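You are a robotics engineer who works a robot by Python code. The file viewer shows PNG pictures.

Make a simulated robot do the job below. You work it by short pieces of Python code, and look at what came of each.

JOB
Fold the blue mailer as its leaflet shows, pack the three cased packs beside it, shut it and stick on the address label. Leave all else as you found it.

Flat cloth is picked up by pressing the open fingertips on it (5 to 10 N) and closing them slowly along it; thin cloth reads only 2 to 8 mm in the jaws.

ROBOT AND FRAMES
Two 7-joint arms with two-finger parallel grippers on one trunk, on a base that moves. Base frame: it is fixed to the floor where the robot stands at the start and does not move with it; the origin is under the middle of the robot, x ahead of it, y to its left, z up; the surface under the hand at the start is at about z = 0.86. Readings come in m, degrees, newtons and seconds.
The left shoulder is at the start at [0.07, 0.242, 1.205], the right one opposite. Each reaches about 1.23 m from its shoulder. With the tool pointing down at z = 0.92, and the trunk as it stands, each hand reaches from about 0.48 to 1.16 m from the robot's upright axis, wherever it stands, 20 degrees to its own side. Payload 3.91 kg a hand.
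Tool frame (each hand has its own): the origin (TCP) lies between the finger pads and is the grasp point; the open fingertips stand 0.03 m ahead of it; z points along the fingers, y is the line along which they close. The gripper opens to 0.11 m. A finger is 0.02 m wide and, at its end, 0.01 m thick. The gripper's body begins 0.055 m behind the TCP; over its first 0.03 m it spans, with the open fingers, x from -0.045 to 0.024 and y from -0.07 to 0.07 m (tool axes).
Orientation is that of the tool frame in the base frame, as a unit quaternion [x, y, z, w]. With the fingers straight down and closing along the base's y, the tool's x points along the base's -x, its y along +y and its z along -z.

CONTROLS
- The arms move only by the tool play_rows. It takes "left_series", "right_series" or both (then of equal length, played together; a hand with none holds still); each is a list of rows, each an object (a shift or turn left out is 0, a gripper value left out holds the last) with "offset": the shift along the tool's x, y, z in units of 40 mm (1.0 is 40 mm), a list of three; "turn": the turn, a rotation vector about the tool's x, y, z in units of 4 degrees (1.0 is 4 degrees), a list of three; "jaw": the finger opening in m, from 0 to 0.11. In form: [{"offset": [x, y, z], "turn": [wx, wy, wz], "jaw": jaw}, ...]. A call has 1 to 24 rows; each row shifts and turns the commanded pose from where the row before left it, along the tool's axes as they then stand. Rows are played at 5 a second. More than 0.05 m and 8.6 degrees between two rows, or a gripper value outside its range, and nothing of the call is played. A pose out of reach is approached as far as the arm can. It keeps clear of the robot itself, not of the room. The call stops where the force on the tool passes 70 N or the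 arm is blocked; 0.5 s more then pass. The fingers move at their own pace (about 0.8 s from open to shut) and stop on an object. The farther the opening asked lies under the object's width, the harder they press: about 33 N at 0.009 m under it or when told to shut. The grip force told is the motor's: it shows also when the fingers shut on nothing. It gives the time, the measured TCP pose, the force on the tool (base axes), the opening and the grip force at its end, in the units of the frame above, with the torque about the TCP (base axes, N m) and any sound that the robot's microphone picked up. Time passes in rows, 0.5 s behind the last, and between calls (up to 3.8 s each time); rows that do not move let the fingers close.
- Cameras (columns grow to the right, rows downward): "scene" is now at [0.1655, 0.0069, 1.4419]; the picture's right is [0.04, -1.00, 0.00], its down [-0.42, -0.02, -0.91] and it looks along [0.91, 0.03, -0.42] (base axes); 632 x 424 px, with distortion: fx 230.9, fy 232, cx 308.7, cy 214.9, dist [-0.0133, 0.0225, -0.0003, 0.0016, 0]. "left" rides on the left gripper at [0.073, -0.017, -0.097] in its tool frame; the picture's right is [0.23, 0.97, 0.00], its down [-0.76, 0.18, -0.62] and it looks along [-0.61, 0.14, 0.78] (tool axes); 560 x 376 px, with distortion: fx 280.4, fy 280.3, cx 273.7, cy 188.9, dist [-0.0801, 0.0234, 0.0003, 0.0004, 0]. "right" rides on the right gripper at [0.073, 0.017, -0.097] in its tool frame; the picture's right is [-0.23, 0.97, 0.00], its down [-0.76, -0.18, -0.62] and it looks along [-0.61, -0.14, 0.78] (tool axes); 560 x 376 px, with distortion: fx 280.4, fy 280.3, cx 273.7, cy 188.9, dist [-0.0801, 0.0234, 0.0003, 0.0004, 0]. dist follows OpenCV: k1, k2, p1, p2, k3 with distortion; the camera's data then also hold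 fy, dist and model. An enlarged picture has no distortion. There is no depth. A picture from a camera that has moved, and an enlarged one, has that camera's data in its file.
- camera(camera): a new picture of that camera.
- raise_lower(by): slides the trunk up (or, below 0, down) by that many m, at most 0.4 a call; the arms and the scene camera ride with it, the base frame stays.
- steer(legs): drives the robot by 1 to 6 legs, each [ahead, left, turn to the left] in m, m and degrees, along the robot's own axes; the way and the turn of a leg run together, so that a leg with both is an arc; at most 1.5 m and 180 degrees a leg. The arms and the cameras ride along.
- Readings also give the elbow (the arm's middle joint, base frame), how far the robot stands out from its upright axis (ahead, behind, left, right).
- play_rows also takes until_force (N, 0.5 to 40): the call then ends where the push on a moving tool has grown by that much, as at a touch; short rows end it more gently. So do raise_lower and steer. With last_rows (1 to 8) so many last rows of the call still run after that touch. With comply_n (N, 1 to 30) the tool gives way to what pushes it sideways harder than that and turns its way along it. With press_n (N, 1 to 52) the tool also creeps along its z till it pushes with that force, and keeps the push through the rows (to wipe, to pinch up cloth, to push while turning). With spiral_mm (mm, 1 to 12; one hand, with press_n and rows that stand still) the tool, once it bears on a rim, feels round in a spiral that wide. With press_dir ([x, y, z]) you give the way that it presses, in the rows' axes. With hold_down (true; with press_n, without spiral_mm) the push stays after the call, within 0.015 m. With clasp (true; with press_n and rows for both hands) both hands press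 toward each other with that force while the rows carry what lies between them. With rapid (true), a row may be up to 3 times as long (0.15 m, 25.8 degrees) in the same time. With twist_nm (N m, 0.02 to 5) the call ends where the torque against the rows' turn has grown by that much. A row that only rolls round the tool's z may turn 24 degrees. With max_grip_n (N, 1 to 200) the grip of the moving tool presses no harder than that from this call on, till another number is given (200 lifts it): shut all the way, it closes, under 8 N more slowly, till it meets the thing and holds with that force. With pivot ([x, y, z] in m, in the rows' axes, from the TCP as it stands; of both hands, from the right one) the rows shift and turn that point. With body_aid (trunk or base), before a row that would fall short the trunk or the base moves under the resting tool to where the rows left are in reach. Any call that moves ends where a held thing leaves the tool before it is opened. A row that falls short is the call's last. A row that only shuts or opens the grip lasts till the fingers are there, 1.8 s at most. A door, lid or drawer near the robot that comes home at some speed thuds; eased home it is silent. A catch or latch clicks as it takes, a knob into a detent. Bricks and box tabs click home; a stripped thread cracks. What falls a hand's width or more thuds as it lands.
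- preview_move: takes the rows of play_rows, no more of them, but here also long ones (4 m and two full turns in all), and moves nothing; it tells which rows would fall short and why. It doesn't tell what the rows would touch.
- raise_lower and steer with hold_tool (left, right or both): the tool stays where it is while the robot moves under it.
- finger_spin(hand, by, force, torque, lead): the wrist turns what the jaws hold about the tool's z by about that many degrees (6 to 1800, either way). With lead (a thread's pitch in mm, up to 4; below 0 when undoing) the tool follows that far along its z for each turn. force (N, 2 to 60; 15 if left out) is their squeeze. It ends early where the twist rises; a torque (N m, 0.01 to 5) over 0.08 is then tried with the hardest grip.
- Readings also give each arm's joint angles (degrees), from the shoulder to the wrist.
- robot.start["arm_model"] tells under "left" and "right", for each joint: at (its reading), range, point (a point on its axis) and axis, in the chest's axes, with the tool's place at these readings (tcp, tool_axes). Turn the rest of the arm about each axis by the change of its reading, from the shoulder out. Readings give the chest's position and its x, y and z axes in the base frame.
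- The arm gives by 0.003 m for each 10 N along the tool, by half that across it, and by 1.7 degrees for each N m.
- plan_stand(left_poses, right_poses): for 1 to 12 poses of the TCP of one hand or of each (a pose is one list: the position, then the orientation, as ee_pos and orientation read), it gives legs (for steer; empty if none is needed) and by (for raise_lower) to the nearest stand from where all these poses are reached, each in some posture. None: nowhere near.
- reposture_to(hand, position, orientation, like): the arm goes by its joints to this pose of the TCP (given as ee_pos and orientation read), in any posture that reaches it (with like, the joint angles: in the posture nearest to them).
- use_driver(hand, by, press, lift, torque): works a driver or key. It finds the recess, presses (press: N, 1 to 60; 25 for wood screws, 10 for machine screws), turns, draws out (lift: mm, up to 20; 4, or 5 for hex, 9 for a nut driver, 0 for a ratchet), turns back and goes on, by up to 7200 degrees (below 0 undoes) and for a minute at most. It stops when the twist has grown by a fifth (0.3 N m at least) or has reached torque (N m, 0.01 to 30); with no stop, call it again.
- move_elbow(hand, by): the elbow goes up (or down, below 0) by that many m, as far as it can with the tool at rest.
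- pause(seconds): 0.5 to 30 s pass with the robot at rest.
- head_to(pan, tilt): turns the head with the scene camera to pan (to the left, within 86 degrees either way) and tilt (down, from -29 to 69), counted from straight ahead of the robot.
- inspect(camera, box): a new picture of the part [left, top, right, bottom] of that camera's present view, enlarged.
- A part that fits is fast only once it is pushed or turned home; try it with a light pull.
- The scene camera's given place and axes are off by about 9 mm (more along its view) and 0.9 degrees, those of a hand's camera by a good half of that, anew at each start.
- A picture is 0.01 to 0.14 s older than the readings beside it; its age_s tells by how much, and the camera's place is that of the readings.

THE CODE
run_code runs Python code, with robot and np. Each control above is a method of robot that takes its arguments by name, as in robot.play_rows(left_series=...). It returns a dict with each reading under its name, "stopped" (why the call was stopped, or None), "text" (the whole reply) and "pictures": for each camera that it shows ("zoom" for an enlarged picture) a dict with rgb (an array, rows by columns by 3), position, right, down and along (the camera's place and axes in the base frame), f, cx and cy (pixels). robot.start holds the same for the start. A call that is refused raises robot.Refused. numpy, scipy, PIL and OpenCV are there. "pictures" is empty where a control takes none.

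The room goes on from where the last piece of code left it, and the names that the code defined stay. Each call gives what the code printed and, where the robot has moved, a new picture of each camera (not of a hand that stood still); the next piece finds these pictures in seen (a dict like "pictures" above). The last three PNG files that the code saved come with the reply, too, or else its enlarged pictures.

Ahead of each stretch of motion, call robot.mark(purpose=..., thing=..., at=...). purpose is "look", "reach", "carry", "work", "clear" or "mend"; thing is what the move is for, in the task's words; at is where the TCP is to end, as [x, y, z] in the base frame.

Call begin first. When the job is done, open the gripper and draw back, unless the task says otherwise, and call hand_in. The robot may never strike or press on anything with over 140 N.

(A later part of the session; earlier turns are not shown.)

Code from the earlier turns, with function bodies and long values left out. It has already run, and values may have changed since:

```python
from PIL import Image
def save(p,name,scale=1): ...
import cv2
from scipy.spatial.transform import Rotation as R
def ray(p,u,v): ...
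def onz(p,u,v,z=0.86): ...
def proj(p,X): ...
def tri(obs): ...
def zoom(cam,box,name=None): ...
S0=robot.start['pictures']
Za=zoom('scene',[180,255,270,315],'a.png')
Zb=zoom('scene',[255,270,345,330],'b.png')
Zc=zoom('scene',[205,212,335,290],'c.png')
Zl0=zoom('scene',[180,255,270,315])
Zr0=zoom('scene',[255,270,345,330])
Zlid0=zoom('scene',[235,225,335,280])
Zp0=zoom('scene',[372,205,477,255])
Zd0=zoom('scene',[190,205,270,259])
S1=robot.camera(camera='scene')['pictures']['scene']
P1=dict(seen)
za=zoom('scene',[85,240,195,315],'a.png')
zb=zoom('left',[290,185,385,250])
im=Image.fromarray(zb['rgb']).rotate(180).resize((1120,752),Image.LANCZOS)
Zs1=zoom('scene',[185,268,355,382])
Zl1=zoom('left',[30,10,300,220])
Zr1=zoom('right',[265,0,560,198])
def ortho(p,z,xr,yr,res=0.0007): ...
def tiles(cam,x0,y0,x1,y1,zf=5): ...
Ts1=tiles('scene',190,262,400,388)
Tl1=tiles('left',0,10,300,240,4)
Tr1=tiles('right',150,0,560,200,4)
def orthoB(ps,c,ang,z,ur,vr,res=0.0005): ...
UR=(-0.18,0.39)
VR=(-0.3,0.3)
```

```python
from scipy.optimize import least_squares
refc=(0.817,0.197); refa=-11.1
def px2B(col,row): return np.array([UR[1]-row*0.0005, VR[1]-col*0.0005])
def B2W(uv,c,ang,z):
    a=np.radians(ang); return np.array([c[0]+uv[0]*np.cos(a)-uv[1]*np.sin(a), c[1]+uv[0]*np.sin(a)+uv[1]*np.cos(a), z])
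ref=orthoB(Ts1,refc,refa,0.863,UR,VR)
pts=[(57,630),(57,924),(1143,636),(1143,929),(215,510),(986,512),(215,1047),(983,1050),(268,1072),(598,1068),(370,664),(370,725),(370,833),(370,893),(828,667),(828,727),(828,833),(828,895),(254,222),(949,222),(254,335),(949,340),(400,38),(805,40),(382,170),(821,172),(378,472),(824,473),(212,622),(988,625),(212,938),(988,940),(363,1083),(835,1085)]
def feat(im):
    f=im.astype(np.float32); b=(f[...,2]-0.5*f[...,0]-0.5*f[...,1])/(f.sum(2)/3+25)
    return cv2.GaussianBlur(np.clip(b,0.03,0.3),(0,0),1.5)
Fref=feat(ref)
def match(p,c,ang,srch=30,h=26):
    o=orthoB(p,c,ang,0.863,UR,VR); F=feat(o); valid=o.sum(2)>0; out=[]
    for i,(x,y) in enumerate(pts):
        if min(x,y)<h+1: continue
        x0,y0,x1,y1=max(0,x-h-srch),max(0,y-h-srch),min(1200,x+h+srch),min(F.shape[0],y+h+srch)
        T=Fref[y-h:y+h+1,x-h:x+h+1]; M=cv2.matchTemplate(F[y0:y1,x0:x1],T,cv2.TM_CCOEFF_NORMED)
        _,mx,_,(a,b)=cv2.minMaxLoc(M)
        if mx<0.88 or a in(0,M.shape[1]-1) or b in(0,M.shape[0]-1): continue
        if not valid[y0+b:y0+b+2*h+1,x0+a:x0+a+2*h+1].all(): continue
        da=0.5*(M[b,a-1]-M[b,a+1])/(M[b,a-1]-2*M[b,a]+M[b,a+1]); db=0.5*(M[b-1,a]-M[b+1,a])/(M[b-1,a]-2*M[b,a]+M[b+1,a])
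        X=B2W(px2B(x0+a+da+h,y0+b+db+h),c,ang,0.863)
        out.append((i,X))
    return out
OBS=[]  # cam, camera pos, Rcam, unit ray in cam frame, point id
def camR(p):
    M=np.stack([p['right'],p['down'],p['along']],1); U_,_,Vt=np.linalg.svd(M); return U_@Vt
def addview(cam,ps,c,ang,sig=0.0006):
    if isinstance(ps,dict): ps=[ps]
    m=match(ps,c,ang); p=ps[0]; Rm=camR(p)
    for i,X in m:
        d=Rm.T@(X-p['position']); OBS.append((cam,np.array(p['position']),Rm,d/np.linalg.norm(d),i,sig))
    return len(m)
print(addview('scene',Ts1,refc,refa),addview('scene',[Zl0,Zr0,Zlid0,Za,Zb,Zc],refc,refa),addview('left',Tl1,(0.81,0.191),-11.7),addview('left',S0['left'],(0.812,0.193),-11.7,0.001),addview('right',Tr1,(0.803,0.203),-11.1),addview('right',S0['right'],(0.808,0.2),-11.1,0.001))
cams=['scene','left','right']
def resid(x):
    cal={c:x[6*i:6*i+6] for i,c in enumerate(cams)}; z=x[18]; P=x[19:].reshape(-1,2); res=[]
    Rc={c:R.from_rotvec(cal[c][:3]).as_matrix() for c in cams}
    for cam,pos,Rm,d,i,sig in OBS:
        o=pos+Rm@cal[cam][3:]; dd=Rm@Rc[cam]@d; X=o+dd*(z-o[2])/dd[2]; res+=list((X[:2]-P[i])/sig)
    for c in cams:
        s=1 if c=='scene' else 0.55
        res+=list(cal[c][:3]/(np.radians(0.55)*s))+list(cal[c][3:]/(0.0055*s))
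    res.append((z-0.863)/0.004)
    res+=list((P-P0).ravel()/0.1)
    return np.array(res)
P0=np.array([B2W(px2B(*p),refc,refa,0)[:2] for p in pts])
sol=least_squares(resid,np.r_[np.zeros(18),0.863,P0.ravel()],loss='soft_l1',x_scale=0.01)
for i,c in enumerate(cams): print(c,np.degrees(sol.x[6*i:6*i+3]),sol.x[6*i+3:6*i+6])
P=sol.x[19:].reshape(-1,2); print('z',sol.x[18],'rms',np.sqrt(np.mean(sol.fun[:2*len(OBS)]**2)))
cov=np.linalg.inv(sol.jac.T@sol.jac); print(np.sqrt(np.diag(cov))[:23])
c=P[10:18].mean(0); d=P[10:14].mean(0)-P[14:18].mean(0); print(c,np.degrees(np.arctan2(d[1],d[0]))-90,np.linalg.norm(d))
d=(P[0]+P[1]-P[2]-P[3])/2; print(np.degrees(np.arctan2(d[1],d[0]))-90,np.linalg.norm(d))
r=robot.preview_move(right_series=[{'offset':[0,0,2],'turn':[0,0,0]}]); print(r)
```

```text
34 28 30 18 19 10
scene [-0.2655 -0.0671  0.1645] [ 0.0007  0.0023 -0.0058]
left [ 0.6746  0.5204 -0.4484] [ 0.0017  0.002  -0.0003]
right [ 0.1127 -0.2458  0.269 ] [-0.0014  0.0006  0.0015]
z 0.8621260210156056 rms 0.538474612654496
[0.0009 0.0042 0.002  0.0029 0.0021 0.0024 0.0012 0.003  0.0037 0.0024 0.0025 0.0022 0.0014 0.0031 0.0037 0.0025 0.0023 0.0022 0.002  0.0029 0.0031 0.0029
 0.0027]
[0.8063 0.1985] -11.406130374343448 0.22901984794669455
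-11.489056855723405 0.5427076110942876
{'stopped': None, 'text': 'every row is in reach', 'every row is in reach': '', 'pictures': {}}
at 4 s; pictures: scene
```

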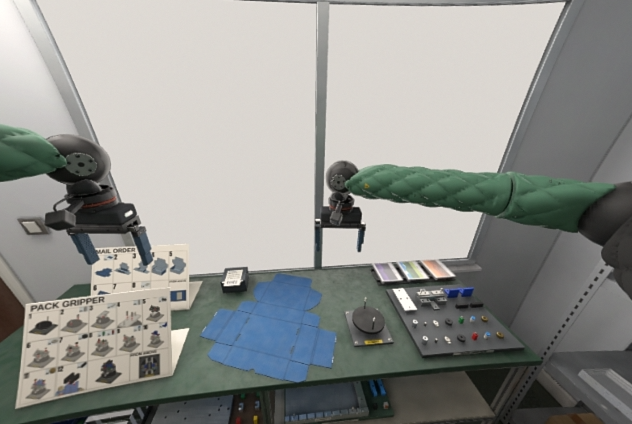

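```python
CAL={c:sol.x[6*i:6*i+6].copy() for i,c in enumerate(cams)}
def fix(p,cam):
    q=dict(p); Rm=camR(p); q['position']=np.array(p['position'])+Rm@CAL[cam][3:]; R2=Rm@R.from_rotvec(CAL[cam][:3]).as_matrix()
    q['right'],q['down'],q['along']=R2[:,0],R2[:,1],R2[:,2]; q['raw']=p; q['cam']=cam; return q
Zp1=zoom('scene',[362,240,467,310]); Zd1=zoom('scene',[190,245,290,312]); Zsh=zoom('scene',[0,235,270,416])
save(Zp1,'a.png',2); save(Zp0,'b.png',2); save(Zsh,'c.png',2)
```

```text
at 4 s; pictures: a.png, b.png, c.png
```

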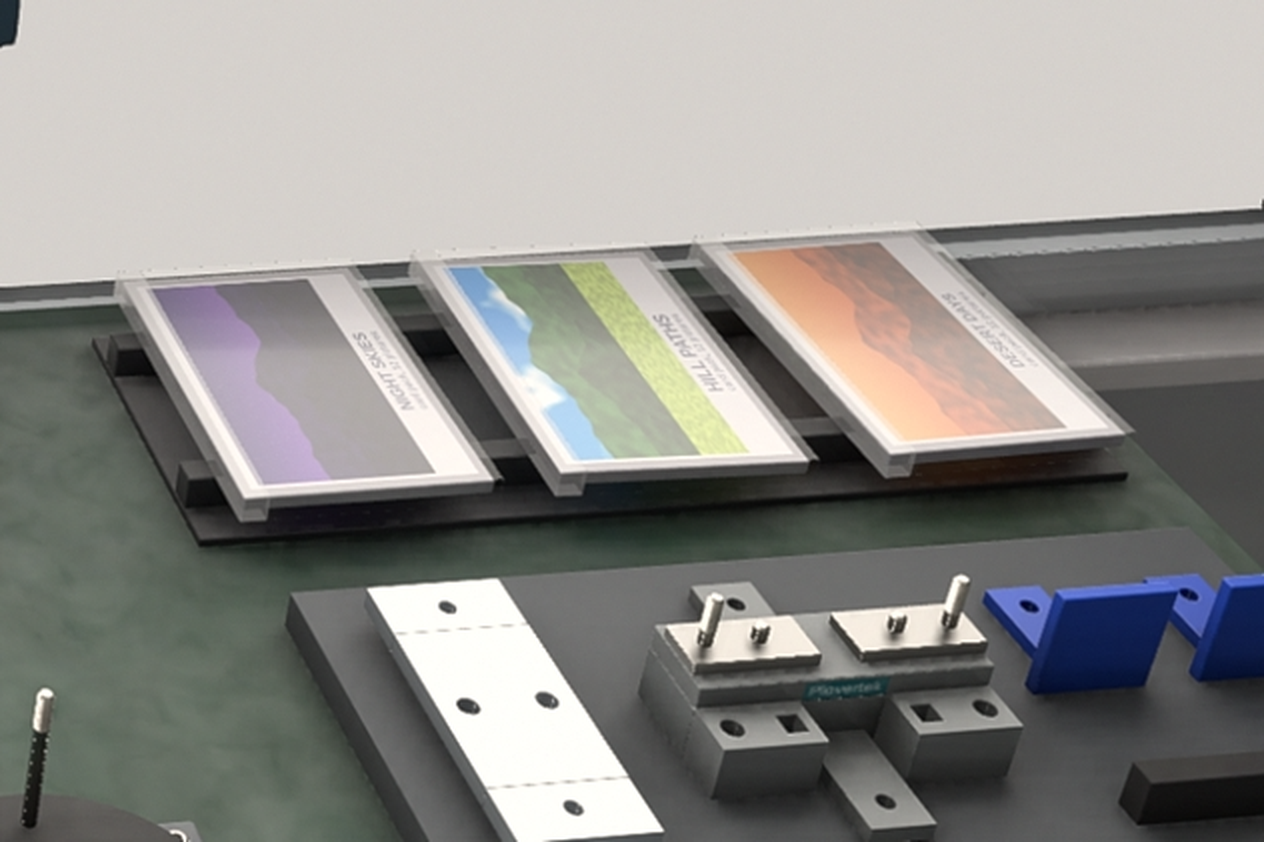

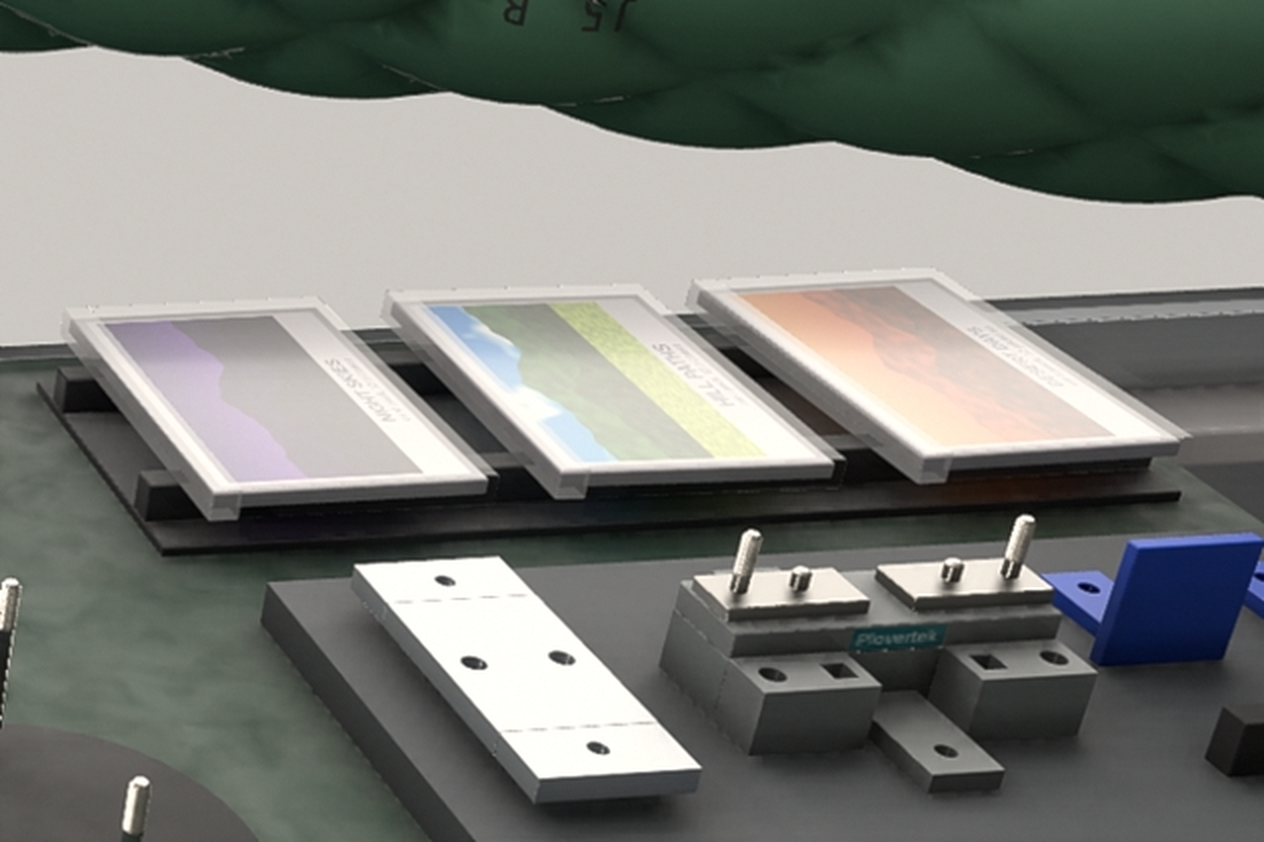

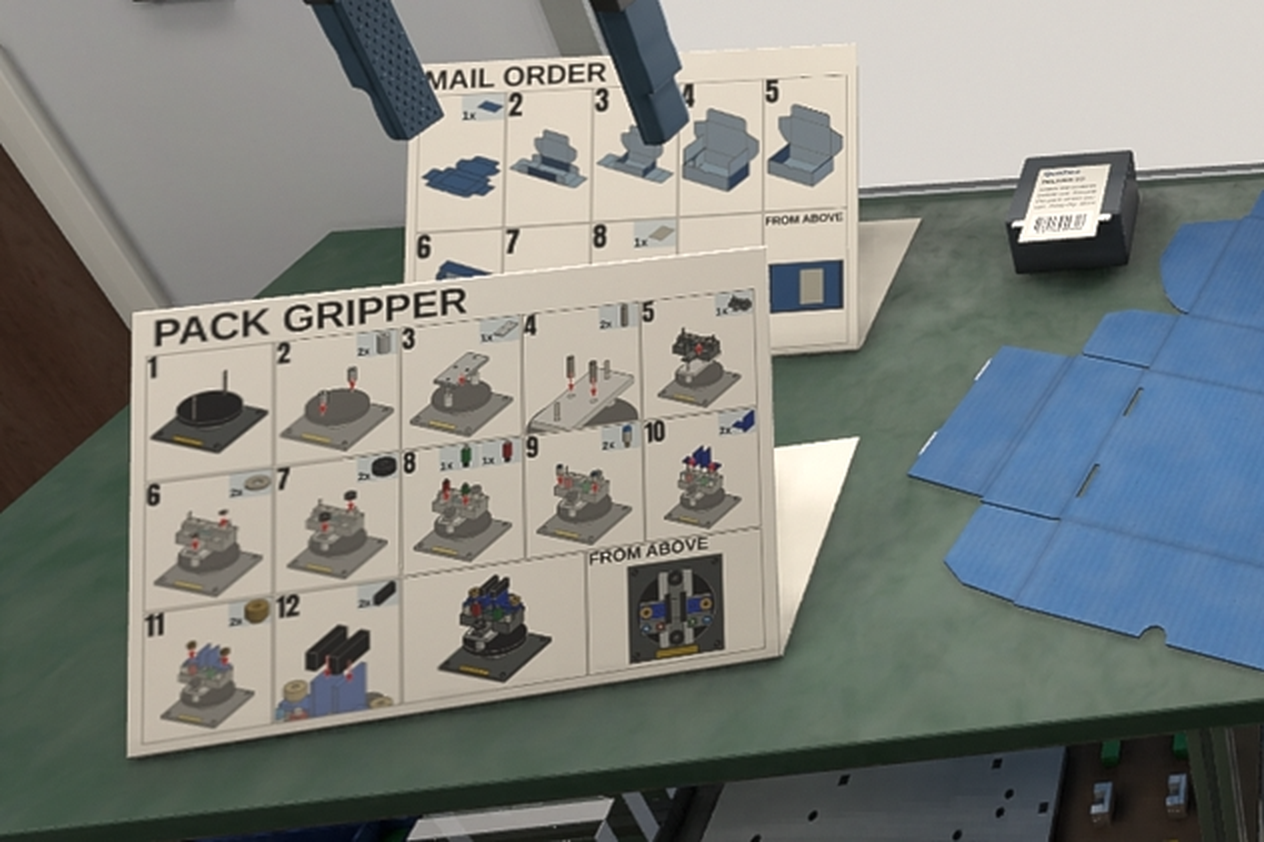

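```python
A=fix(Zp1,'scene');Bq=fix(Zp0,'scene')
def t2(a,b,pa=A,pb=Bq,s=2): 
    X,res=tri([(pa,a[0]/s,a[1]/s),(pb,b[0]/s,b[1]/s)]); return X,res.max()
for n,a,b in [('tray fl',(200,541),(162,550)),('tray bl',(93,341),(37,384)),('tray fr',(1126,474),(1180,493)),
 ('p1 print fl',(263,484),(236,481)),('p1 print fr',(435,473),(422,473)),('p1 print bl',(151,288),(104,323)),('p1 print br',(309,280),(272,316)),
 ('p1 fl',(243,502),(213,495)),('p1 fr',(503,481),(497,478)),('p1 bl',(117,273),(66,310)),('p1 br',(355,262),(320,297)),
 ('p2 print fl',(577,461),(579,463)),('p2 print fr',(751,452),(767,457)),('p2 print bl',(445,267),(428,306)),('p2 print br',(603,263),(595,303)),
 ('p3 print fl',(899,441),(946,444)),('p3 print fr',(1068,428),(1117,435)),('p3 print bl',(731,252),(738,294)),('p3 print br',(878,243),(895,287))]:
    print(n,*t2(a,b))
C=fix(Zsh,'scene'); D=fix(S0['scene'],'scene'); L1=fix(P1['left'],'left')
print('big top right',tri([(C,766/2,245/2),(D,147.4,219.7)]))
print('big top left',tri([(C,131/2,311/2),(L1,508,197)]))
print('big bottoms',onz(C,783/2,657/2),onz(C,128/2,757/2),onz(C,858/2,437/2))
print('leaf top right',tri([(C,856/2,44/2),(D,174.7,189.2)]), onz(C,859/2,350/2),onz(C,921/2,219/2))
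print('disp',onz(C,1016/2,273/2),onz(C,1128/2,264/2), tri([(C,1019/2,241/2),(fix(Zd0,'scene'),186,249)]),tri([(C,1096/2,236/2),(fix(Zd0,'scene'),328,243)]),tri([(C,1042/2,169/2),(fix(Zd0,'scene'),233,153)]))
E=fix(S1,'scene')
print('edge',onz(E,100,412),onz(E,540,360), 'pins',tri([(A,44/2,691/2),(Bq,10/2,580/2)]))
print('turntable',onz(E,355,346),onz(E,393,342),onz(E,346,313))
print('kit',onz(E,422,358),onz(E,523,348),onz(E,387,293))
```

```text
tray fl [ 1.1153 -0.3246  0.8613] 0.0002356040468186842
tray bl [ 1.2488 -0.305   0.8636] 0.00019589687524073705
tray fr [ 1.1708 -0.7485  0.8633] 3.876207447895637e-05
p1 print fl [ 1.116  -0.3483  0.8929] 0.00039308927043348653
p1 print fr [ 1.1285 -0.4251  0.8906] 0.0001829293972308045
p1 print bl [ 1.2536 -0.3309  0.8916] 0.0004541037678834527
p1 print br [ 1.2631 -0.4068  0.8914] 0.00047907421662994615
p1 fl [ 1.1038 -0.3363  0.8935] 5.54801215447009e-05
p1 fr [ 1.1223 -0.4517  0.8924] 0.0003349676269133173
p1 bl [ 1.2629 -0.3166  0.893 ] 0.00038962243472301405
p1 br [ 1.2697 -0.429   0.8976] 0.0009172833441292308
p2 print fl [ 1.1379 -0.4892  0.891 ] 1.4701501371688148e-05
p2 print fr [ 1.1502 -0.569   0.8882] 0.000520403036583815
p2 print bl [ 1.2732 -0.4756  0.8927] 0.0011264807847170717
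p2 print br [ 1.282  -0.5527  0.8908] 5.272741043246447e-05
p3 print fl [ 1.1459 -0.6313  0.8986] 0.002023334712039533
p3 print fr [ 1.1666 -0.7133  0.8919] 0.00019708791946659648
p3 print bl [ 1.2908 -0.6176  0.8921] 0.0007857443631082137
p3 print br [ 1.3026 -0.6924  0.8909] 0.0002477599551764231
big top right (array([0.786 , 0.5351, 1.1219]), array([0.0002, 0.0002]))
big top left (array([0.7015, 0.9455, 1.1253]), array([0.0003, 0.0003]))
big bottoms [0.6364 0.5022 0.86  ] [0.5555 0.9197 0.86  ] [0.8248 0.5421 0.86  ]
leaf top right (array([1.0667, 0.6088, 1.1249]), array([0., 0.])) [0.9224 0.5915 0.86  ] [1.111 0.616 0.86 ]
disp [1.031  0.4748 0.86  ] [1.0486 0.3577 0.86  ] (array([0.998 , 0.447 , 0.9356]), array([0.0001, 0.0001])) (array([1.0088, 0.3715, 0.9347]), array([0.0006, 0.0006])) (array([1.1114, 0.4645, 0.9354]), array([0.0009, 0.0009]))
edge [0.5373 0.6619 0.86  ] [ 0.7515 -0.8186  0.86  ] pins (array([ 0.911 , -0.2082,  0.9737]), array([0.0002, 0.0002]))
turntable [ 0.7691 -0.1519  0.86  ] [ 0.792  -0.3058  0.86  ] [ 0.9281 -0.1342  0.86  ]
kit [ 0.7317 -0.3946  0.86  ] [ 0.7936 -0.7962  0.86  ] [ 1.0602 -0.3542  0.86  ]
at 4 s; pictures: none, as the robot has not moved
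```

```python
robot.mark(purpose='look',thing='blue mailer and the table edge',at=[0.738,-0.063,1.355])
r=robot.head_to(pan=10,tilt=55)
ST=r
AM=robot.start['arm_model']
def fk(hand,q,st=None):
    st=st or ST; m=AM[hand]; pts=np.array(m['point'],float); ax=np.array(m['axis'],float); tcp=np.array(m['tcp'],float); Rt=np.array(m['tool_axes'],float).T
    for i in range(7):
        Rr=R.from_rotvec(ax[i]/np.linalg.norm(ax[i])*np.radians(q[i]-m['at'][i])).as_matrix(); p=pts[i].copy()
        pts[i+1:]=(pts[i+1:]-p)@Rr.T+p; ax[i+1:]=ax[i+1:]@Rr.T; tcp=Rr@(tcp-p)+p; Rt=Rr@Rt
    Cc=np.array(st['chest axes'],float).T; o=np.array(st['chest position'])
    return pts@Cc.T+o, Cc@tcp+o, Cc@Rt
for h in ('left','right'):
    p,t,Rt=fk(h,r[h+'_joint angles']); print(t,r[h+'_ee_pos'],p[3],r[h+'_elbow']); print(Rt)
```

```text
[0.545  0.4276 1.4399] [0.5558, 0.431, 1.4332] [0.1446 0.7067 1.7449] [0.1432, 0.7053, 1.7467]
[[-1.     -0.0011  0.0054]
 [-0.0011  1.      0.0006]
 [-0.0054  0.0006 -1.0001]]
[ 0.7284 -0.0651  1.3622] [0.7376, -0.0611, 1.3546] [ 0.5301 -0.5251  1.5413] [0.5291, -0.5269, 1.5397]
[[-1.      0.0015  0.0065]
 [ 0.0014  1.     -0.0001]
 [-0.0065 -0.0001 -1.    ]]
at 5 s; pictures: scene
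```

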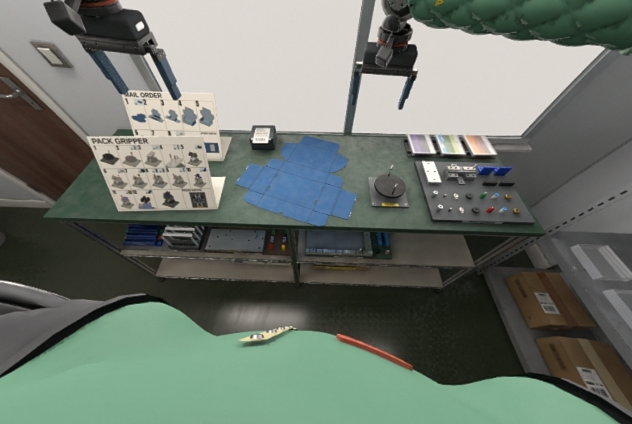

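```python
Zw=zoom('scene',[290,95,410,175],'a.png'); Zw2=zoom('right',[240,150,420,270],'b.png')
save(Zlid0,'c.png')
```

```text
at 5 s; pictures: a.png, b.png, c.png
```

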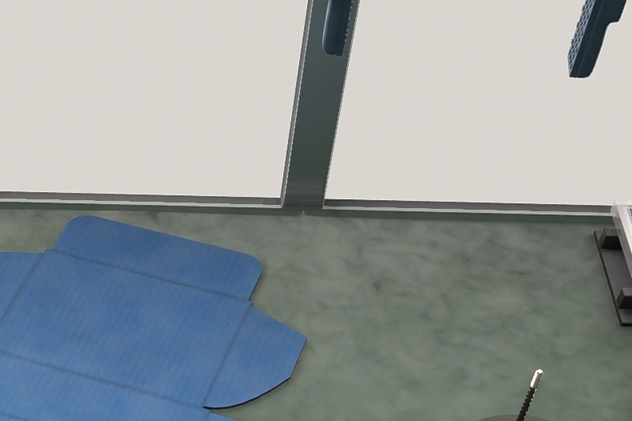

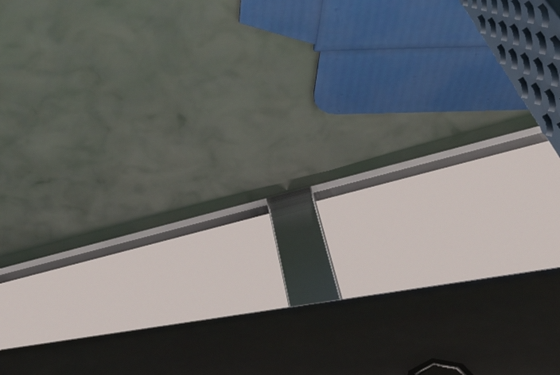

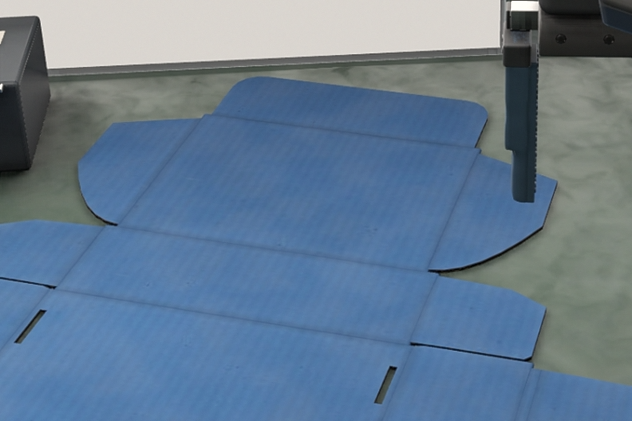

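```python
a=fix(Zw,'scene');b=fix(Zw2,'right');c_=fix(Zlid0,'scene')
print(tri([(a,283,207),(b,312,187),(c_,503,55)]),tri([(a,324,208),(b,268,200)]),tri([(a,303,215),(b,287,189)]))
print(onz(a,0,210),onz(a,590,222), onz(b,540,115))
# mullion as a line: intersect planes from two cameras
def plane(p,u1,v1,u2,v2):
    o,d1=ray(p,u1,v1);_,d2=ray(p,u2,v2); n=np.cross(d1,d2); return o,n/np.linalg.norm(n)
o,n=plane(a,283,207,309,0)
for uv in [(312,187),(341,298)]:
    o2,d=ray(b,*uv); print(o2+d*((o-o2)@n)/(d@n))
L1z=fix(zoom('left',[100,195,300,260],'a.png'),'left')
```

```text
(array([1.2465, 0.0154, 0.8531]), array([0.002 , 0.0018, 0.0007])) (array([ 1.2653, -0.0272,  0.8421]), array([0.0018, 0.0018])) (array([ 1.2679, -0.0066,  0.8287]), array([0.0017, 0.0017]))
[1.1788 0.3053 0.86  ] [ 1.2637 -0.3006  0.86  ] [1.2016 0.2181 0.86  ]
[1.2268 0.0146 0.875 ]
[1.2613 0.0166 0.9773]
at 5 s; pictures: a.png
```

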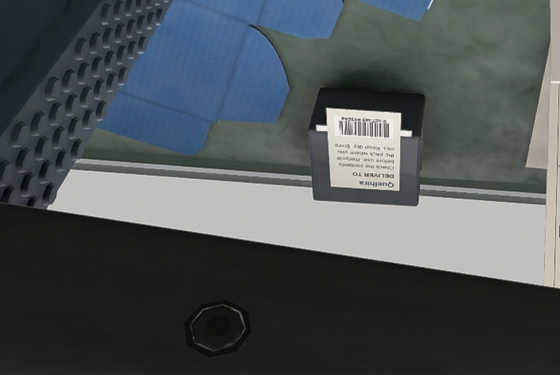

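```python
from scipy.interpolate import PchipInterpolator
BOX=dict(c=np.array([0.8063,0.1985]),a=-11.45,z=0.86)
def BR(): return R.from_euler('z',BOX['a'],degrees=True).as_matrix()
def bw(u,v=None,w=None):
    x=np.array(u,float) if v is None else np.array([u,v,w],float)
    return x@BR().T+np.r_[BOX['c'],BOX['z']]
def wb(X): return (np.array(X,float)-np.r_[BOX['c'],BOX['z']])@BR()
def ori(cam_heading,lean=0,lean_heading=0,frame=None):
    """tool down, camera side toward cam_heading (box frame, deg), then body leaned by lean toward lean_heading"""
    h=np.radians(cam_heading); x=np.array([np.cos(h),np.sin(h),0]); z=np.array([0,0,-1.]); M=np.stack([x,np.cross(z,x),z],1)
    l=np.radians(lean_heading); ax=np.array([-np.sin(l),np.cos(l),0])
    return (BR() if frame is None else frame)@R.from_rotvec(ax*np.radians(lean)).as_matrix()@M
def upd(r):
    global ST
    if 'left_ee_pos' in r: ST=r
    return r
def pose(h): return np.array(ST[h+'_ee_pos'],float),R.from_quat(ST[h+'_orientation']).as_matrix()
def tcp_for(Rm,pt_tool,X): return np.array(X)-Rm@np.array(pt_tool,float)
def torows(p,Rm,poses):
    rows=[]
    for ps in poses:
        p2,R2=ps[0],ps[1]
        row={'offset':[float(x) for x in Rm.T@(p2-p)/0.04],'turn':[float(x) for x in np.degrees(R.from_matrix(Rm.T@R2).as_rotvec())/4]}
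        if len(ps)>2 and ps[2] is not None: row['jaw']=float(np.clip(ps[2],0,0.11))
        rows.append(row); p,Rm=p2,R2
    return rows
def spline(start,wps,n=None,step=0.04,dang=7.0,ease=True):
    """start=(p,R); wps=[(p,R,jaw)]; smooth sampled poses; a jaw value is ordered from the start of the leg that leads to its waypoint"""
    P=[start[0]]+[np.array(w[0]) for w in wps]; Rs=[start[1]]+[w[1] for w in wps]
    seg=[max(np.linalg.norm(P[i+1]-P[i])/step,np.degrees(R.from_matrix(Rs[i].T@Rs[i+1]).magnitude())/dang,1e-3) for i in range(len(wps))]
    s=np.r_[0,np.cumsum(seg)]; f=PchipInterpolator(s,np.array(P)) if len(wps)>1 else (lambda t:P[0]+(P[1]-P[0])*t/s[-1])
    def make(n):
        w=np.ones(n)
        if ease and n>=4: w[0]=0.55; w[-1]=0.4; w[-2]=0.8
        ts=np.cumsum(w)/w.sum()*s[-1]; out=[]
        for t in ts:
            i=min(np.searchsorted(s,t-1e-9)-1,len(wps)-1); i=max(i,0); a=(t-s[i])/(s[i+1]-s[i])
            Rr=Rs[i]@R.from_rotvec(a*R.from_matrix(Rs[i].T@Rs[i+1]).as_rotvec()).as_matrix()
            out.append((np.array(f(min(t,s[-1]))),Rr,wps[i][2] if len(wps[i])>2 else None))
        return out
    def ok(o):
        p,Rm=start
        for q in o:
            if np.linalg.norm(q[0]-p)>0.0495 or np.degrees(R.from_matrix(Rm.T@q[1]).magnitude())>8.5: return False
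            p,Rm=q[0],q[1]
        return True
    if n is None:
        n=max(1,int(np.ceil(s[-1]+(1.2 if ease and s[-1]>2 else 0))))
    while not ok(make(n)): n+=1
    return make(n)
def show(r,hands=('left','right')):
    print('t',r.get('t'),'stopped:',r.get('stopped'))
    for h in hands:
        p,Rm=pose(h); F=np.array(r[h+'_contact_force'])@BR()
        print(' ',h,'TCP(box)',wb(p),'z',BR().T@Rm[:,2],'F(box)',np.round(F,1),'gap',r[h+'_finger_gap'],'grip',r[h+'_grasp_force'],'q',r[h+'_joint angles'],'elb',r[h+'_elbow'])
    known=('left_','right_','t:','trunk','robot x','stands','chest','head')
    for l in r['text'].split('\n'):
        if not l.startswith(known): print('  >',l)
def play(L=None,Rr=None,preview=False,quiet=False,starts=None,**kw):
    args={}; n=max(len(L or []),len(Rr or []))
    for h,ps in (('left',L),('right',Rr)):
        if ps:
            ps=list(ps)+[ps[-1]]*(n-len(ps)); args[h+'_series']=torows(*((starts or {}).get(h) or pose(h)),ps)
    if preview: 
        r=robot.preview_move(**args); print('preview',n,r['text']); return r
    r=upd(robot.play_rows(**args,**kw))
    if not quiet: show(r,[h for h,ps in (('left',L),('right',Rr)) if ps] if quiet is None else ('left','right'))
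    return r
def both(wl,wr,**kw):
    a=spline(pose('left'),wl,**kw); b=spline(pose('right'),wr,**kw); n=max(len(a),len(b))
    return spline(pose('left'),wl,n=n,**kw),spline(pose('right'),wr,n=n,**kw)
def mark(purpose,thing,at): robot.mark(purpose=purpose,thing=thing,at=[float(x) for x in at])
def segdist(a,b,c,d):
    t=np.linspace(0,1,40)[:,None]; A_=a+(b-a)*t; B_=c+(d-c)*t
    return np.linalg.norm(A_[:,None]-B_[None],axis=2).min()
SHEET=[(np.array([0.786,0.535,1.122]),np.array([0.70,0.945,1.125])),(np.array([0.786,0.535,1.122]),np.array([0.636,0.502,0.86])),(np.array([1.067,0.609,1.125]),np.array([1.02,0.95,1.125]))]
def clr(q=None):
    p,t,Rt=fk('left',q if q is not None else ST['left_joint angles'])
    return [round(min(segdist(a,b,c,d) for c,d in SHEET),3) for a,b in ((p[1],p[3]),(p[3],p[5]),(p[5],t))]
mark('reach','blue mailer',[0.96,-0.04,1.355])
r=upd(robot.steer(legs=[[0.23,0.02,0]])); show(r); print(r['robot x, y, heading'],r['stands out'])
```

```text
t 8.3 stopped: None
  left TCP(box) [-0.0742  0.2444  0.5753] z [-0.0016 -0.0024 -1.    ] F(box) [-0.6  0.1  0.1] gap 0.1098 grip 0.0 q [-7.4, 120.0, 11.9, 127.3, 115.8, -74.6, 39.0] elb [0.3699, 0.7285, 1.7422]
  right TCP(box) [ 0.2021 -0.203   0.496 ] z [ 0.0024 -0.0016 -1.    ] F(box) [-0.4  0.4  0.4] gap 0.1099 grip 0.1 q [98.4, 35.3, -92.1, 106.5, -83.0, 90.6, -108.9] elb [0.7582, -0.5029, 1.5408]
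[0.2331, 0.0215, 0.2] [0.788, 0.27, 0.811, 0.599]
at 8 s; pictures: scene, right, left
```

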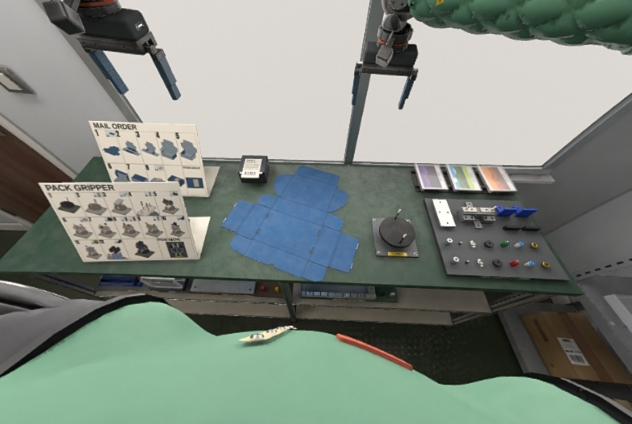

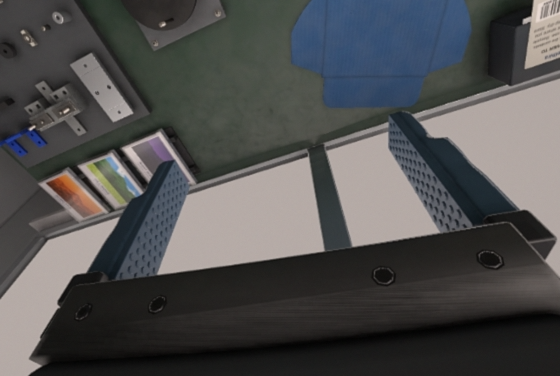

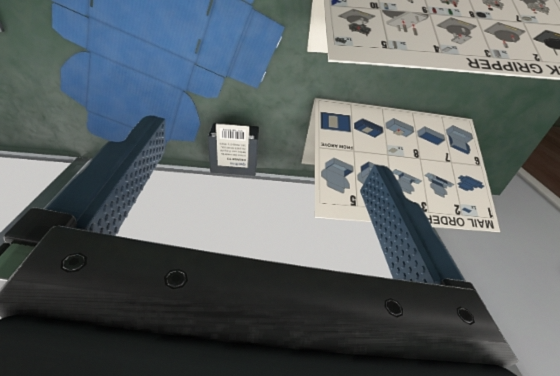

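```python
P2=dict(seen)
zb=zoom('left',[385,95,490,165]); Image.fromarray(zb['rgb']).rotate(180).resize((1120,752),Image.LANCZOS).save('a.png')
zLeaf=zoom('left',[305,92,398,155]); Image.fromarray(zLeaf['rgb']).rotate(180).resize((1120,752),Image.LANCZOS).save('b.png')
Ts2=tiles('scene',212,158,368,288); Tl2=tiles('left',40,0,295,150,4); Tr2=tiles('right',280,0,480,115,4)
Zp2=zoom('scene',[412,145,520,217]); Zd2=zoom('scene',[205,135,310,205]); Zpr=zoom('right',[30,115,200,230]); Zdl=zoom('left',[188,115,281,178])
save(Zpr,'c.png',2)
n0=len(OBS)
print(addview('scene',Ts2,refc,refa),addview('left',Tl2,(0.81,0.191),-11.7),addview('right',Tr2,(0.803,0.203),-11.1))
def solveBA():
    global sol,CAL,P
    sol=least_squares(resid,sol.x,loss='soft_l1',x_scale=0.01)
    for i,c in enumerate(cams): print(c,np.degrees(sol.x[6*i:6*i+3]),sol.x[6*i+3:6*i+6])
    CAL={c:sol.x[6*i:6*i+6].copy() for i,c in enumerate(cams)}
    P=sol.x[19:].reshape(-1,2); print('z',sol.x[18],'rms',np.sqrt(np.mean(sol.fun[:2*len(OBS)]**2)))
    c=P[10:18].mean(0); d=(P[0]+P[1]-P[2]-P[3])/2; print(c,np.degrees(np.arctan2(d[1],d[0]))-90,np.linalg.norm(d))
solveBA()
```

```text
34 17 8
scene [-0.3217 -0.3007  0.1092] [ 0.0031  0.0048 -0.0093]
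left [ 0.7429  0.6261 -0.6319] [ 0.0026 -0.003  -0.0026]
right [ 0.1848 -0.1491  0.1157] [-0.0021 -0.0038 -0.0009]
z 0.8612523592769168 rms 1.0306146128239846
[0.8003 0.1993] -11.282657196052483 0.5425702112137677
at 8 s; pictures: a.png, b.png, c.png
```

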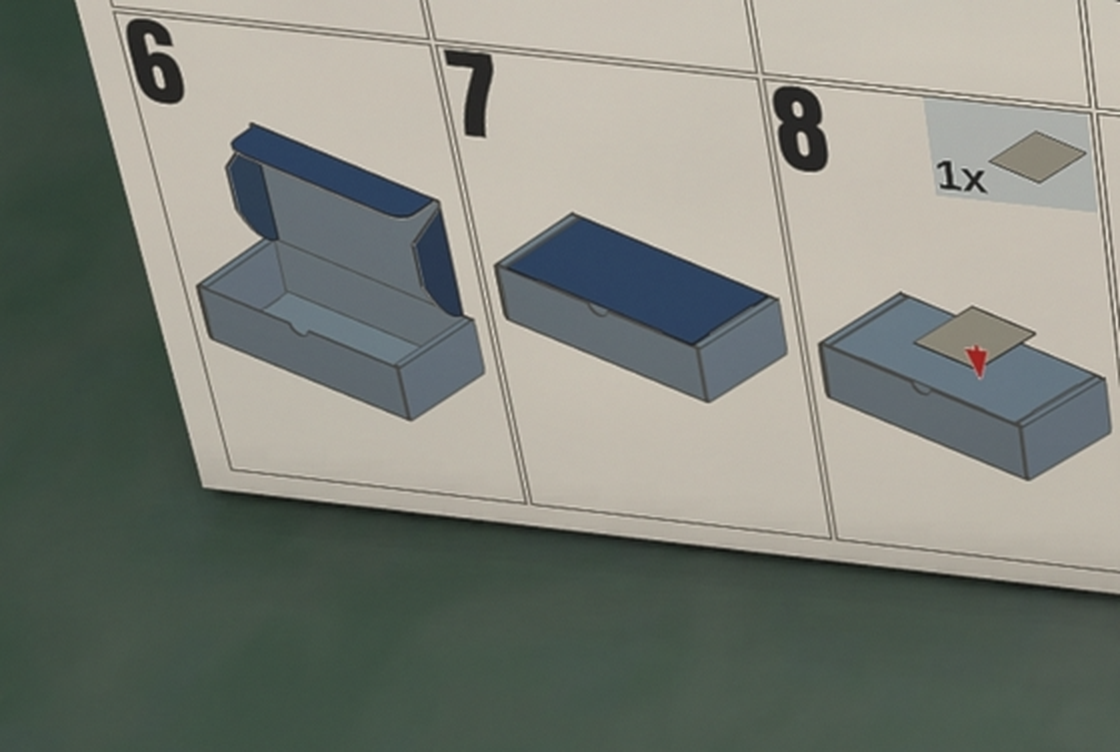

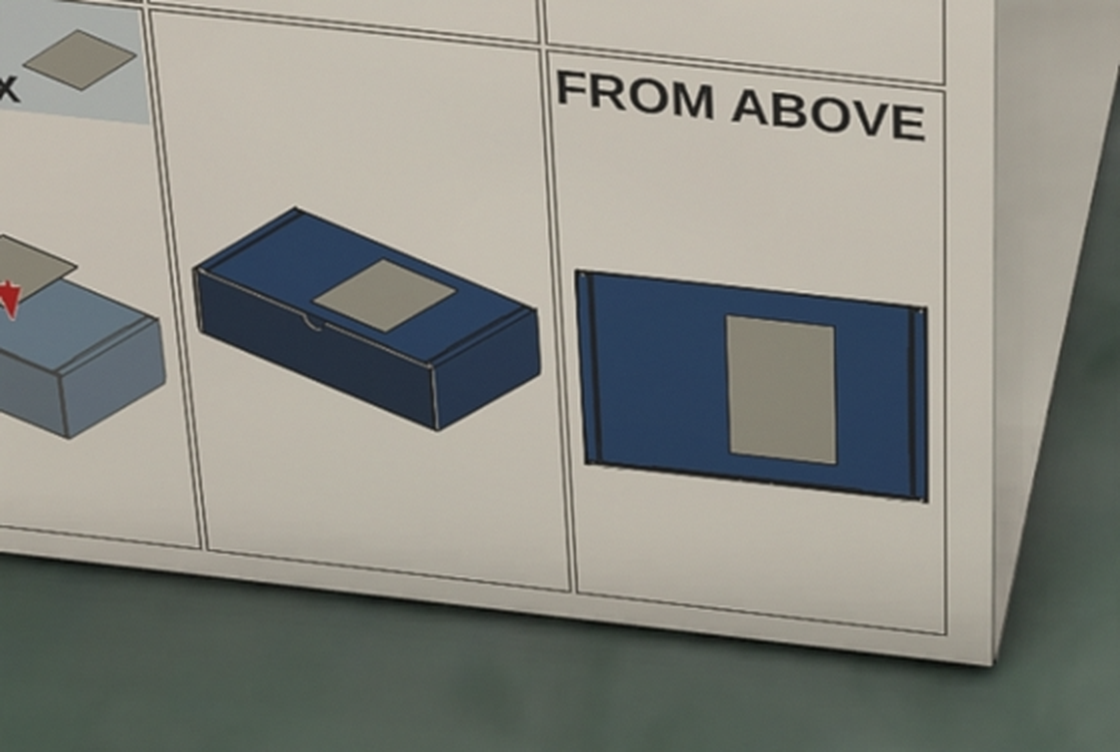

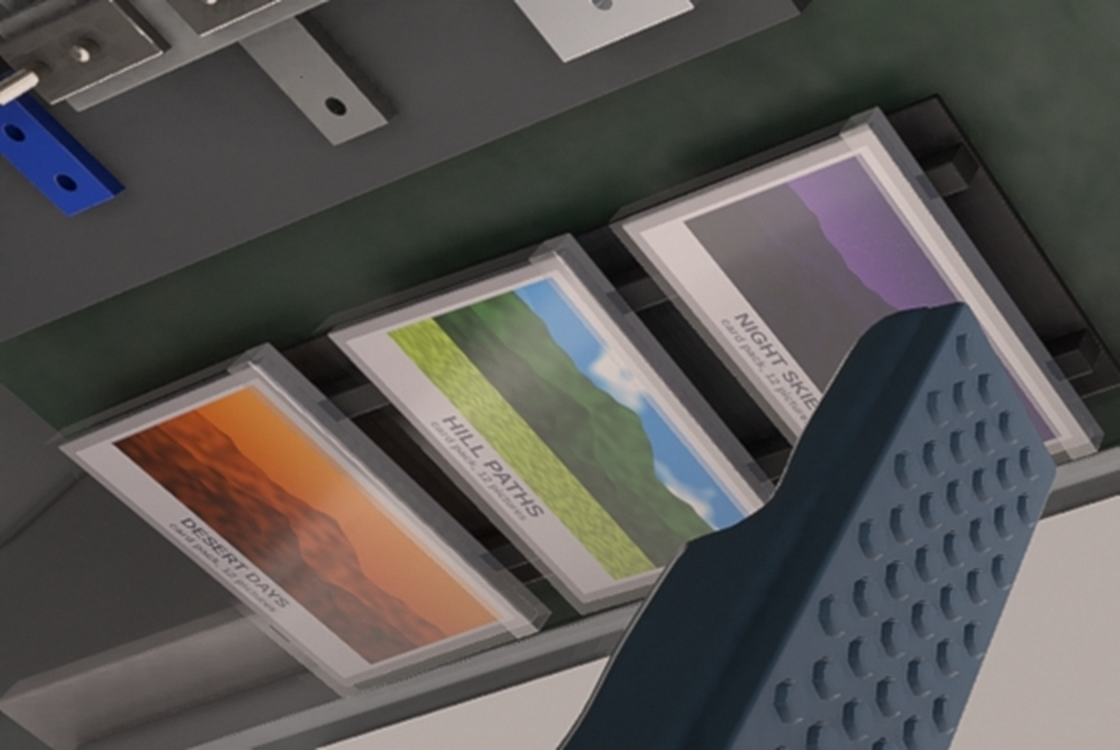

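```python
def solveBA(verbose=True,zprior=(0.863,0.004)):
    global CAL,P,SOL
    keys={}; vid=[]
    for o in OBS:
        k=(o[0],tuple(np.round(o[1],4))); vid.append(keys.setdefault(k,len(keys)))
    vid=np.array(vid); nv=len(keys); ci=np.array([cams.index(o[0]) for o in OBS]); pos=np.array([o[1] for o in OBS]); Rm=np.array([o[2] for o in OBS]); d=np.array([o[3] for o in OBS]); pi=np.array([o[4] for o in OBS]); sig=np.array([o[5] for o in OBS]); old=np.arange(len(OBS))<n0
    sc=np.array([1,0.55,0.55])[:,None]
    def f(x):
        cal=x[:18].reshape(3,6); z=x[18]; od=x[19:22]; nv_=x[22:22+6*nv].reshape(nv,6); Pp=x[22+6*nv:].reshape(-1,2)
        e=cal[ci]+nv_[vid]
        o=pos+np.einsum('nij,nj->ni',Rm,e[:,3:]); dd=np.einsum('nij,nj->ni',Rm,R.from_rotvec(e[:,:3]).apply(d)); X=(o+dd*((z-o[:,2])/dd[:,2])[:,None])[:,:2]
        X=X+old[:,None]*(od[:2]+od[2]*np.stack([-X[:,1],X[:,0]],1))
        return np.r_[((X-Pp[pi])/sig[:,None]).ravel(),(cal[:,:3]/(np.radians(0.55)*sc)).ravel(),(cal[:,3:]/(0.0055*sc)).ravel(),(z-zprior[0])/zprior[1],od/np.array([0.004,0.004,0.004]),(nv_[:,:3]/np.radians(0.08)).ravel(),(nv_[:,3:]/0.0006).ravel(),(Pp-P0).ravel()/0.1]
    s=least_squares(f,np.r_[np.zeros(18),0.863,np.zeros(3+6*nv),P0.ravel()],loss='soft_l1',x_scale=0.01); SOL=s
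    CAL={c:s.x[6*i:6*i+6].copy() for i,c in enumerate(cams)}; P=s.x[22+6*nv:].reshape(-1,2)
    sd=np.sqrt(np.diag(np.linalg.inv(s.jac.T@s.jac)))
    for i,c in enumerate(cams): print(c,np.degrees(CAL[c][:3]),CAL[c][3:],'+-',np.degrees(sd[6*i:6*i+3]).round(2),sd[6*i+3:6*i+6])
    print('z',s.x[18],'odo',s.x[19:22],'rms',np.sqrt(np.mean(s.fun[:2*len(OBS)]**2)))
    c=P[10:18].mean(0); dd=(P[0]+P[1]-P[2]-P[3])/2; ang=np.degrees(np.arctan2(dd[1],dd[0]))-90; print(c,ang,np.linalg.norm(dd),'+-',sd[22+6*nv+20:22+6*nv+22])
    return c,ang
c,ang=solveBA(); BOX['c']=c; BOX['a']=ang
print(np.round(wb(np.c_[P,np.full(len(P),0.863)])[:,:2],4).tolist())
RH=ori(180,30,180); RL=ori(90,4,0)
pR=tcp_for(RH,[0,0,0.03],bw(-0.03,-0.03,0.035)); pL=tcp_for(RL,[0,0.05,0.03],bw(0.384,-0.04,0.035))
Lp,Rp=both([(pL+[-0.03,0.02,0.10],RL,0.10),(pL,RL,0.10)],[(pR+[0,0,0.06],RH,0.11),(pR,RH,0.11)],step=0.045)
play(Lp,Rp,preview=True); print(clr())
```

```text
scene [-0.2098 -0.0316  0.1889] [ 0.0005  0.0036 -0.0078] +- [0.09 0.16 0.11] [0.0025 0.0018 0.0021]
left [ 0.469   0.537  -0.4141] [ 0.0007 -0.001  -0.0017] +- [0.13 0.15 0.15] [0.0023 0.002  0.002 ]
right [ 0.1601 -0.4217  0.2098] [-0.0008 -0.0007 -0.0004] +- [0.14 0.17 0.15] [0.0022 0.0019 0.002 ]
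z 0.8622843182378863 odo [ 0.0004  0.001  -0.0001] rms 0.4758595735091088
[0.8047 0.199 ] -11.552814883325524 0.5423333254950665 +- [0.0022 0.0024]
[[0.0728, 0.2711], [-0.0734, 0.2706], [0.0725, -0.271], [-0.0731, -0.2719], [0.1328, 0.1924], [0.1336, -0.1924], [-0.1344, 0.1912], [-0.1337, -0.1925], [-0.1466, 0.1647], [-0.1436, -0.0001], [0.0574, 0.1147], [0.0261, 0.1145], [-0.0268, 0.1143], [-0.0572, 0.1141], [0.0568, -0.1141], [0.0264, -0.1143], [-0.0259, -0.1146], [-0.0568, -0.1148], [0.2759, 0.1735], [0.2774, -0.1732], [0.2198, 0.1733], [0.2199, -0.1735], [0.3677, 0.101], [0.3672, -0.1009], [0.3021, 0.1099], [0.3019, -0.1091], [0.1522, 0.111], [0.1528, -0.1106], [0.0772, 0.1938], [0.0777, -0.1935], [-0.08, 0.193], [-0.0788, -0.1946], [-0.1518, 0.1173], [-0.1515, -0.1182]]
preview 19 left hand would fall short: row 11, 12, 13, 14, 15, 16, 17, 18, 19 (row 11: joint 1, 2 at its end (1 is at the shoulder); short by 0.036 m and 6.0 degrees; another posture of the arm reaches the last pose; with body_aid the robot looks for a place from which the rows are in reach)
[np.float64(0.649), np.float64(0.517), np.float64(0.331)]
at 8 s; pictures: scene
```

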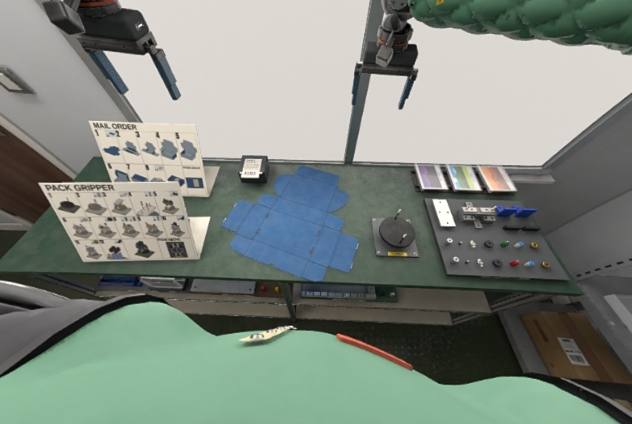

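```python
def swivel(h,pts):
    s,e,w=pts[1],pts[3],pts[5]; n=(w-s)/np.linalg.norm(w-s); up=np.array([0,0,1.])-n*n[2]; up/=np.linalg.norm(up)
    out=np.cross(up,n)*(1 if h=='left' else -1); d=e-s
    return np.degrees(np.arctan2(d@up,d@out))   # 0 = elbow outward, 90 = elbow up
def ik(h,p,Rm,sw,q0):
    lo,hi=np.array(AM[h]['range']).T
    def f(q):
        pts,t,Rt=fk(h,q); return np.r_[(t-p)*10,R.from_matrix(Rm.T@Rt).as_rotvec()*2,np.radians((swivel(h,pts)-sw+180)%360-180)*0.3]
    s=least_squares(f,np.clip(q0,lo+1,hi-1),bounds=(lo,hi),max_nfev=60); return s.x,np.abs(s.fun[:6]).max(),s.fun[6]
for h in ('left','right'): print(h,swivel(h,fk(h,ST[h+'_joint angles'])[0]))
q0=np.array(ST['left_joint angles'])
pL1=pL+[-0.01,0.005,0.03]
for sw in (20,45,70,90):
    for g in ([90,10,60,50,0,-60,-80],[90,10,-60,50,0,-60,-80],[90,10,120,50,100,-60,-80],[90,10,120,50,-100,60,80]):
        q,e,e2=ik('left',pL1,RL,sw,np.array(g,float))
        if e<1e-2:
            tr=[q0+(q-q0)*a for a in np.linspace(0,1,15)]; T=np.array([fk('left',x)[1] for x in tr])
            d=pL1-T[0]; dev=np.linalg.norm(np.cross(T-T[0],d/np.linalg.norm(d)),axis=1).max()
            print(sw,q.round(0),round(e2,2),np.min([clr(x) for x in tr],0),'dev',round(dev,2),'minz',T[:,2].min().round(3),'maxx',T[:,0].max().round(3))
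```

```text
left 24.855124854587977
right 3.5480125031209613
20 [  82.   18. -115.   67.   96.  -65.  -53.] -0.0 [0.176 0.073 0.094] dev 0.27 minz 0.93 maxx 1.116
20 [  82.   18. -115.   67.   96.  -65.  -53.] -0.0 [0.176 0.073 0.094] dev 0.27 minz 0.93 maxx 1.116
45 [  93.   10. -139.   67.  120.  -51.  -59.] -0.0 [0.185 0.053 0.067] dev 0.24 minz 0.905 maxx 1.116
45 [  93.   10. -139.   67.  120.  -51.  -59.] -0.0 [0.185 0.053 0.067] dev 0.24 minz 0.905 maxx 1.116
70 [  95.    7. -147.   67.  129.  -47.  -62.] -0.08 [0.183 0.041 0.067] dev 0.23 minz 0.893 maxx 1.116
70 [  95.    7. -147.   67.  129.  -47.  -62.] -0.08 [0.183 0.041 0.067] dev 0.23 minz 0.893 maxx 1.116
90 [  95.    7. -147.   67.  129.  -47.  -62.] -0.19 [0.182 0.041 0.067] dev 0.23 minz 0.893 maxx 1.116
at 8 s; pictures: none, as the robot has not moved
```

```python
for pv in ([0.95,0.22,1.25],[1.0,0.2,1.2],[1.05,0.16,1.15],[1.05,0.16,1.25],[0.95,0.2,1.15]):
  for sw in (10,25,45):
    q,e,e2=ik('left',np.array(pv),RL,sw,np.array([90,20,-110,70,100,-65,-50.]))
    tr=[q0+(q-q0)*a for a in np.linspace(0,1,15)]; T=np.array([fk('left',x)[1] for x in tr])
    d=np.array(pv)-T[0]; dev=np.linalg.norm(np.cross(T-T[0],d/np.linalg.norm(d)),axis=1).max()
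    print(pv,sw,q.round(0),round(e,3),np.min([clr(x) for x in tr],0),'dev',round(dev,2),'minz',T[:,2].min().round(3),'maxx',T[:,0].max().round(3))
```

```text
[0.95, 0.22, 1.25] 10 [  99.   46. -105.  109.   96.  -83.  -41.] 0.0 [0.332 0.282 0.159] dev 0.16 minz 1.231 maxx 0.95
[0.95, 0.22, 1.25] 25 [ 113.   41. -125.  109.  105.  -70.  -43.] 0.0 [0.349 0.276 0.166] dev 0.15 minz 1.226 maxx 0.95
[0.95, 0.22, 1.25] 45 [ 127.   30. -145.  109.  119.  -55.  -50.] 0.0 [0.341 0.257 0.177] dev 0.13 minz 1.212 maxx 0.95
[1.0, 0.2, 1.2] 10 [  94.   41. -104.  101.   94.  -81.  -43.] 0.0 [0.299 0.243 0.135] dev 0.18 minz 1.183 maxx 1.0
[1.0, 0.2, 1.2] 25 [ 107.   37. -123.  101.  103.  -69.  -45.] 0.0 [0.317 0.238 0.141] dev 0.17 minz 1.177 maxx 1.0
[1.0, 0.2, 1.2] 45 [ 120.   27. -143.  101.  118.  -54.  -52.] 0.0 [0.313 0.22  0.152] dev 0.15 minz 1.161 maxx 1.0
[1.05, 0.16, 1.15] 10 [  89.   34. -104.   91.   92.  -79.  -46.] 0.0 [0.259 0.201 0.122] dev 0.21 minz 1.131 maxx 1.05
[1.05, 0.16, 1.15] 25 [ 101.   31. -121.   91.  103.  -68.  -47.] 0.0 [0.278 0.198 0.121] dev 0.19 minz 1.125 maxx 1.05
[1.05, 0.16, 1.15] 45 [ 112.   22. -140.   91.  119.  -54.  -53.] 0.0 [0.279 0.18  0.129] dev 0.17 minz 1.107 maxx 1.05
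[1.05, 0.16, 1.25] 10 [  96.   35. -103.   93.   98.  -84.  -46.] 0.0 [0.286 0.248 0.155] dev 0.19 minz 1.207 maxx 1.05
[1.05, 0.16, 1.25] 25 [ 108.   31. -120.   93.  108.  -73.  -48.] 0.0 [0.302 0.244 0.153] dev 0.18 minz 1.202 maxx 1.05
[1.05, 0.16, 1.25] 45 [ 120.   23. -140.   93.  124.  -59.  -55.] 0.0 [0.301 0.224 0.158] dev 0.17 minz 1.188 maxx 1.05
[0.95, 0.2, 1.15] 10 [  90.   44. -105.  107.   89.  -78.  -39.] 0.0 [0.297 0.225 0.118] dev 0.17 minz 1.147 maxx 0.95
[0.95, 0.2, 1.15] 25 [ 104.   39. -124.  107.   98.  -65.  -40.] 0.0 [0.317 0.224 0.13 ] dev 0.16 minz 1.143 maxx 0.95
[0.95, 0.2, 1.15] 45 [ 118.   28. -144.  107.  112.  -49.  -45.] 0.0 [0.311 0.212 0.147] dev 0.14 minz 1.129 maxx 0.95
at 8 s; pictures: none, as the robot has not moved
```

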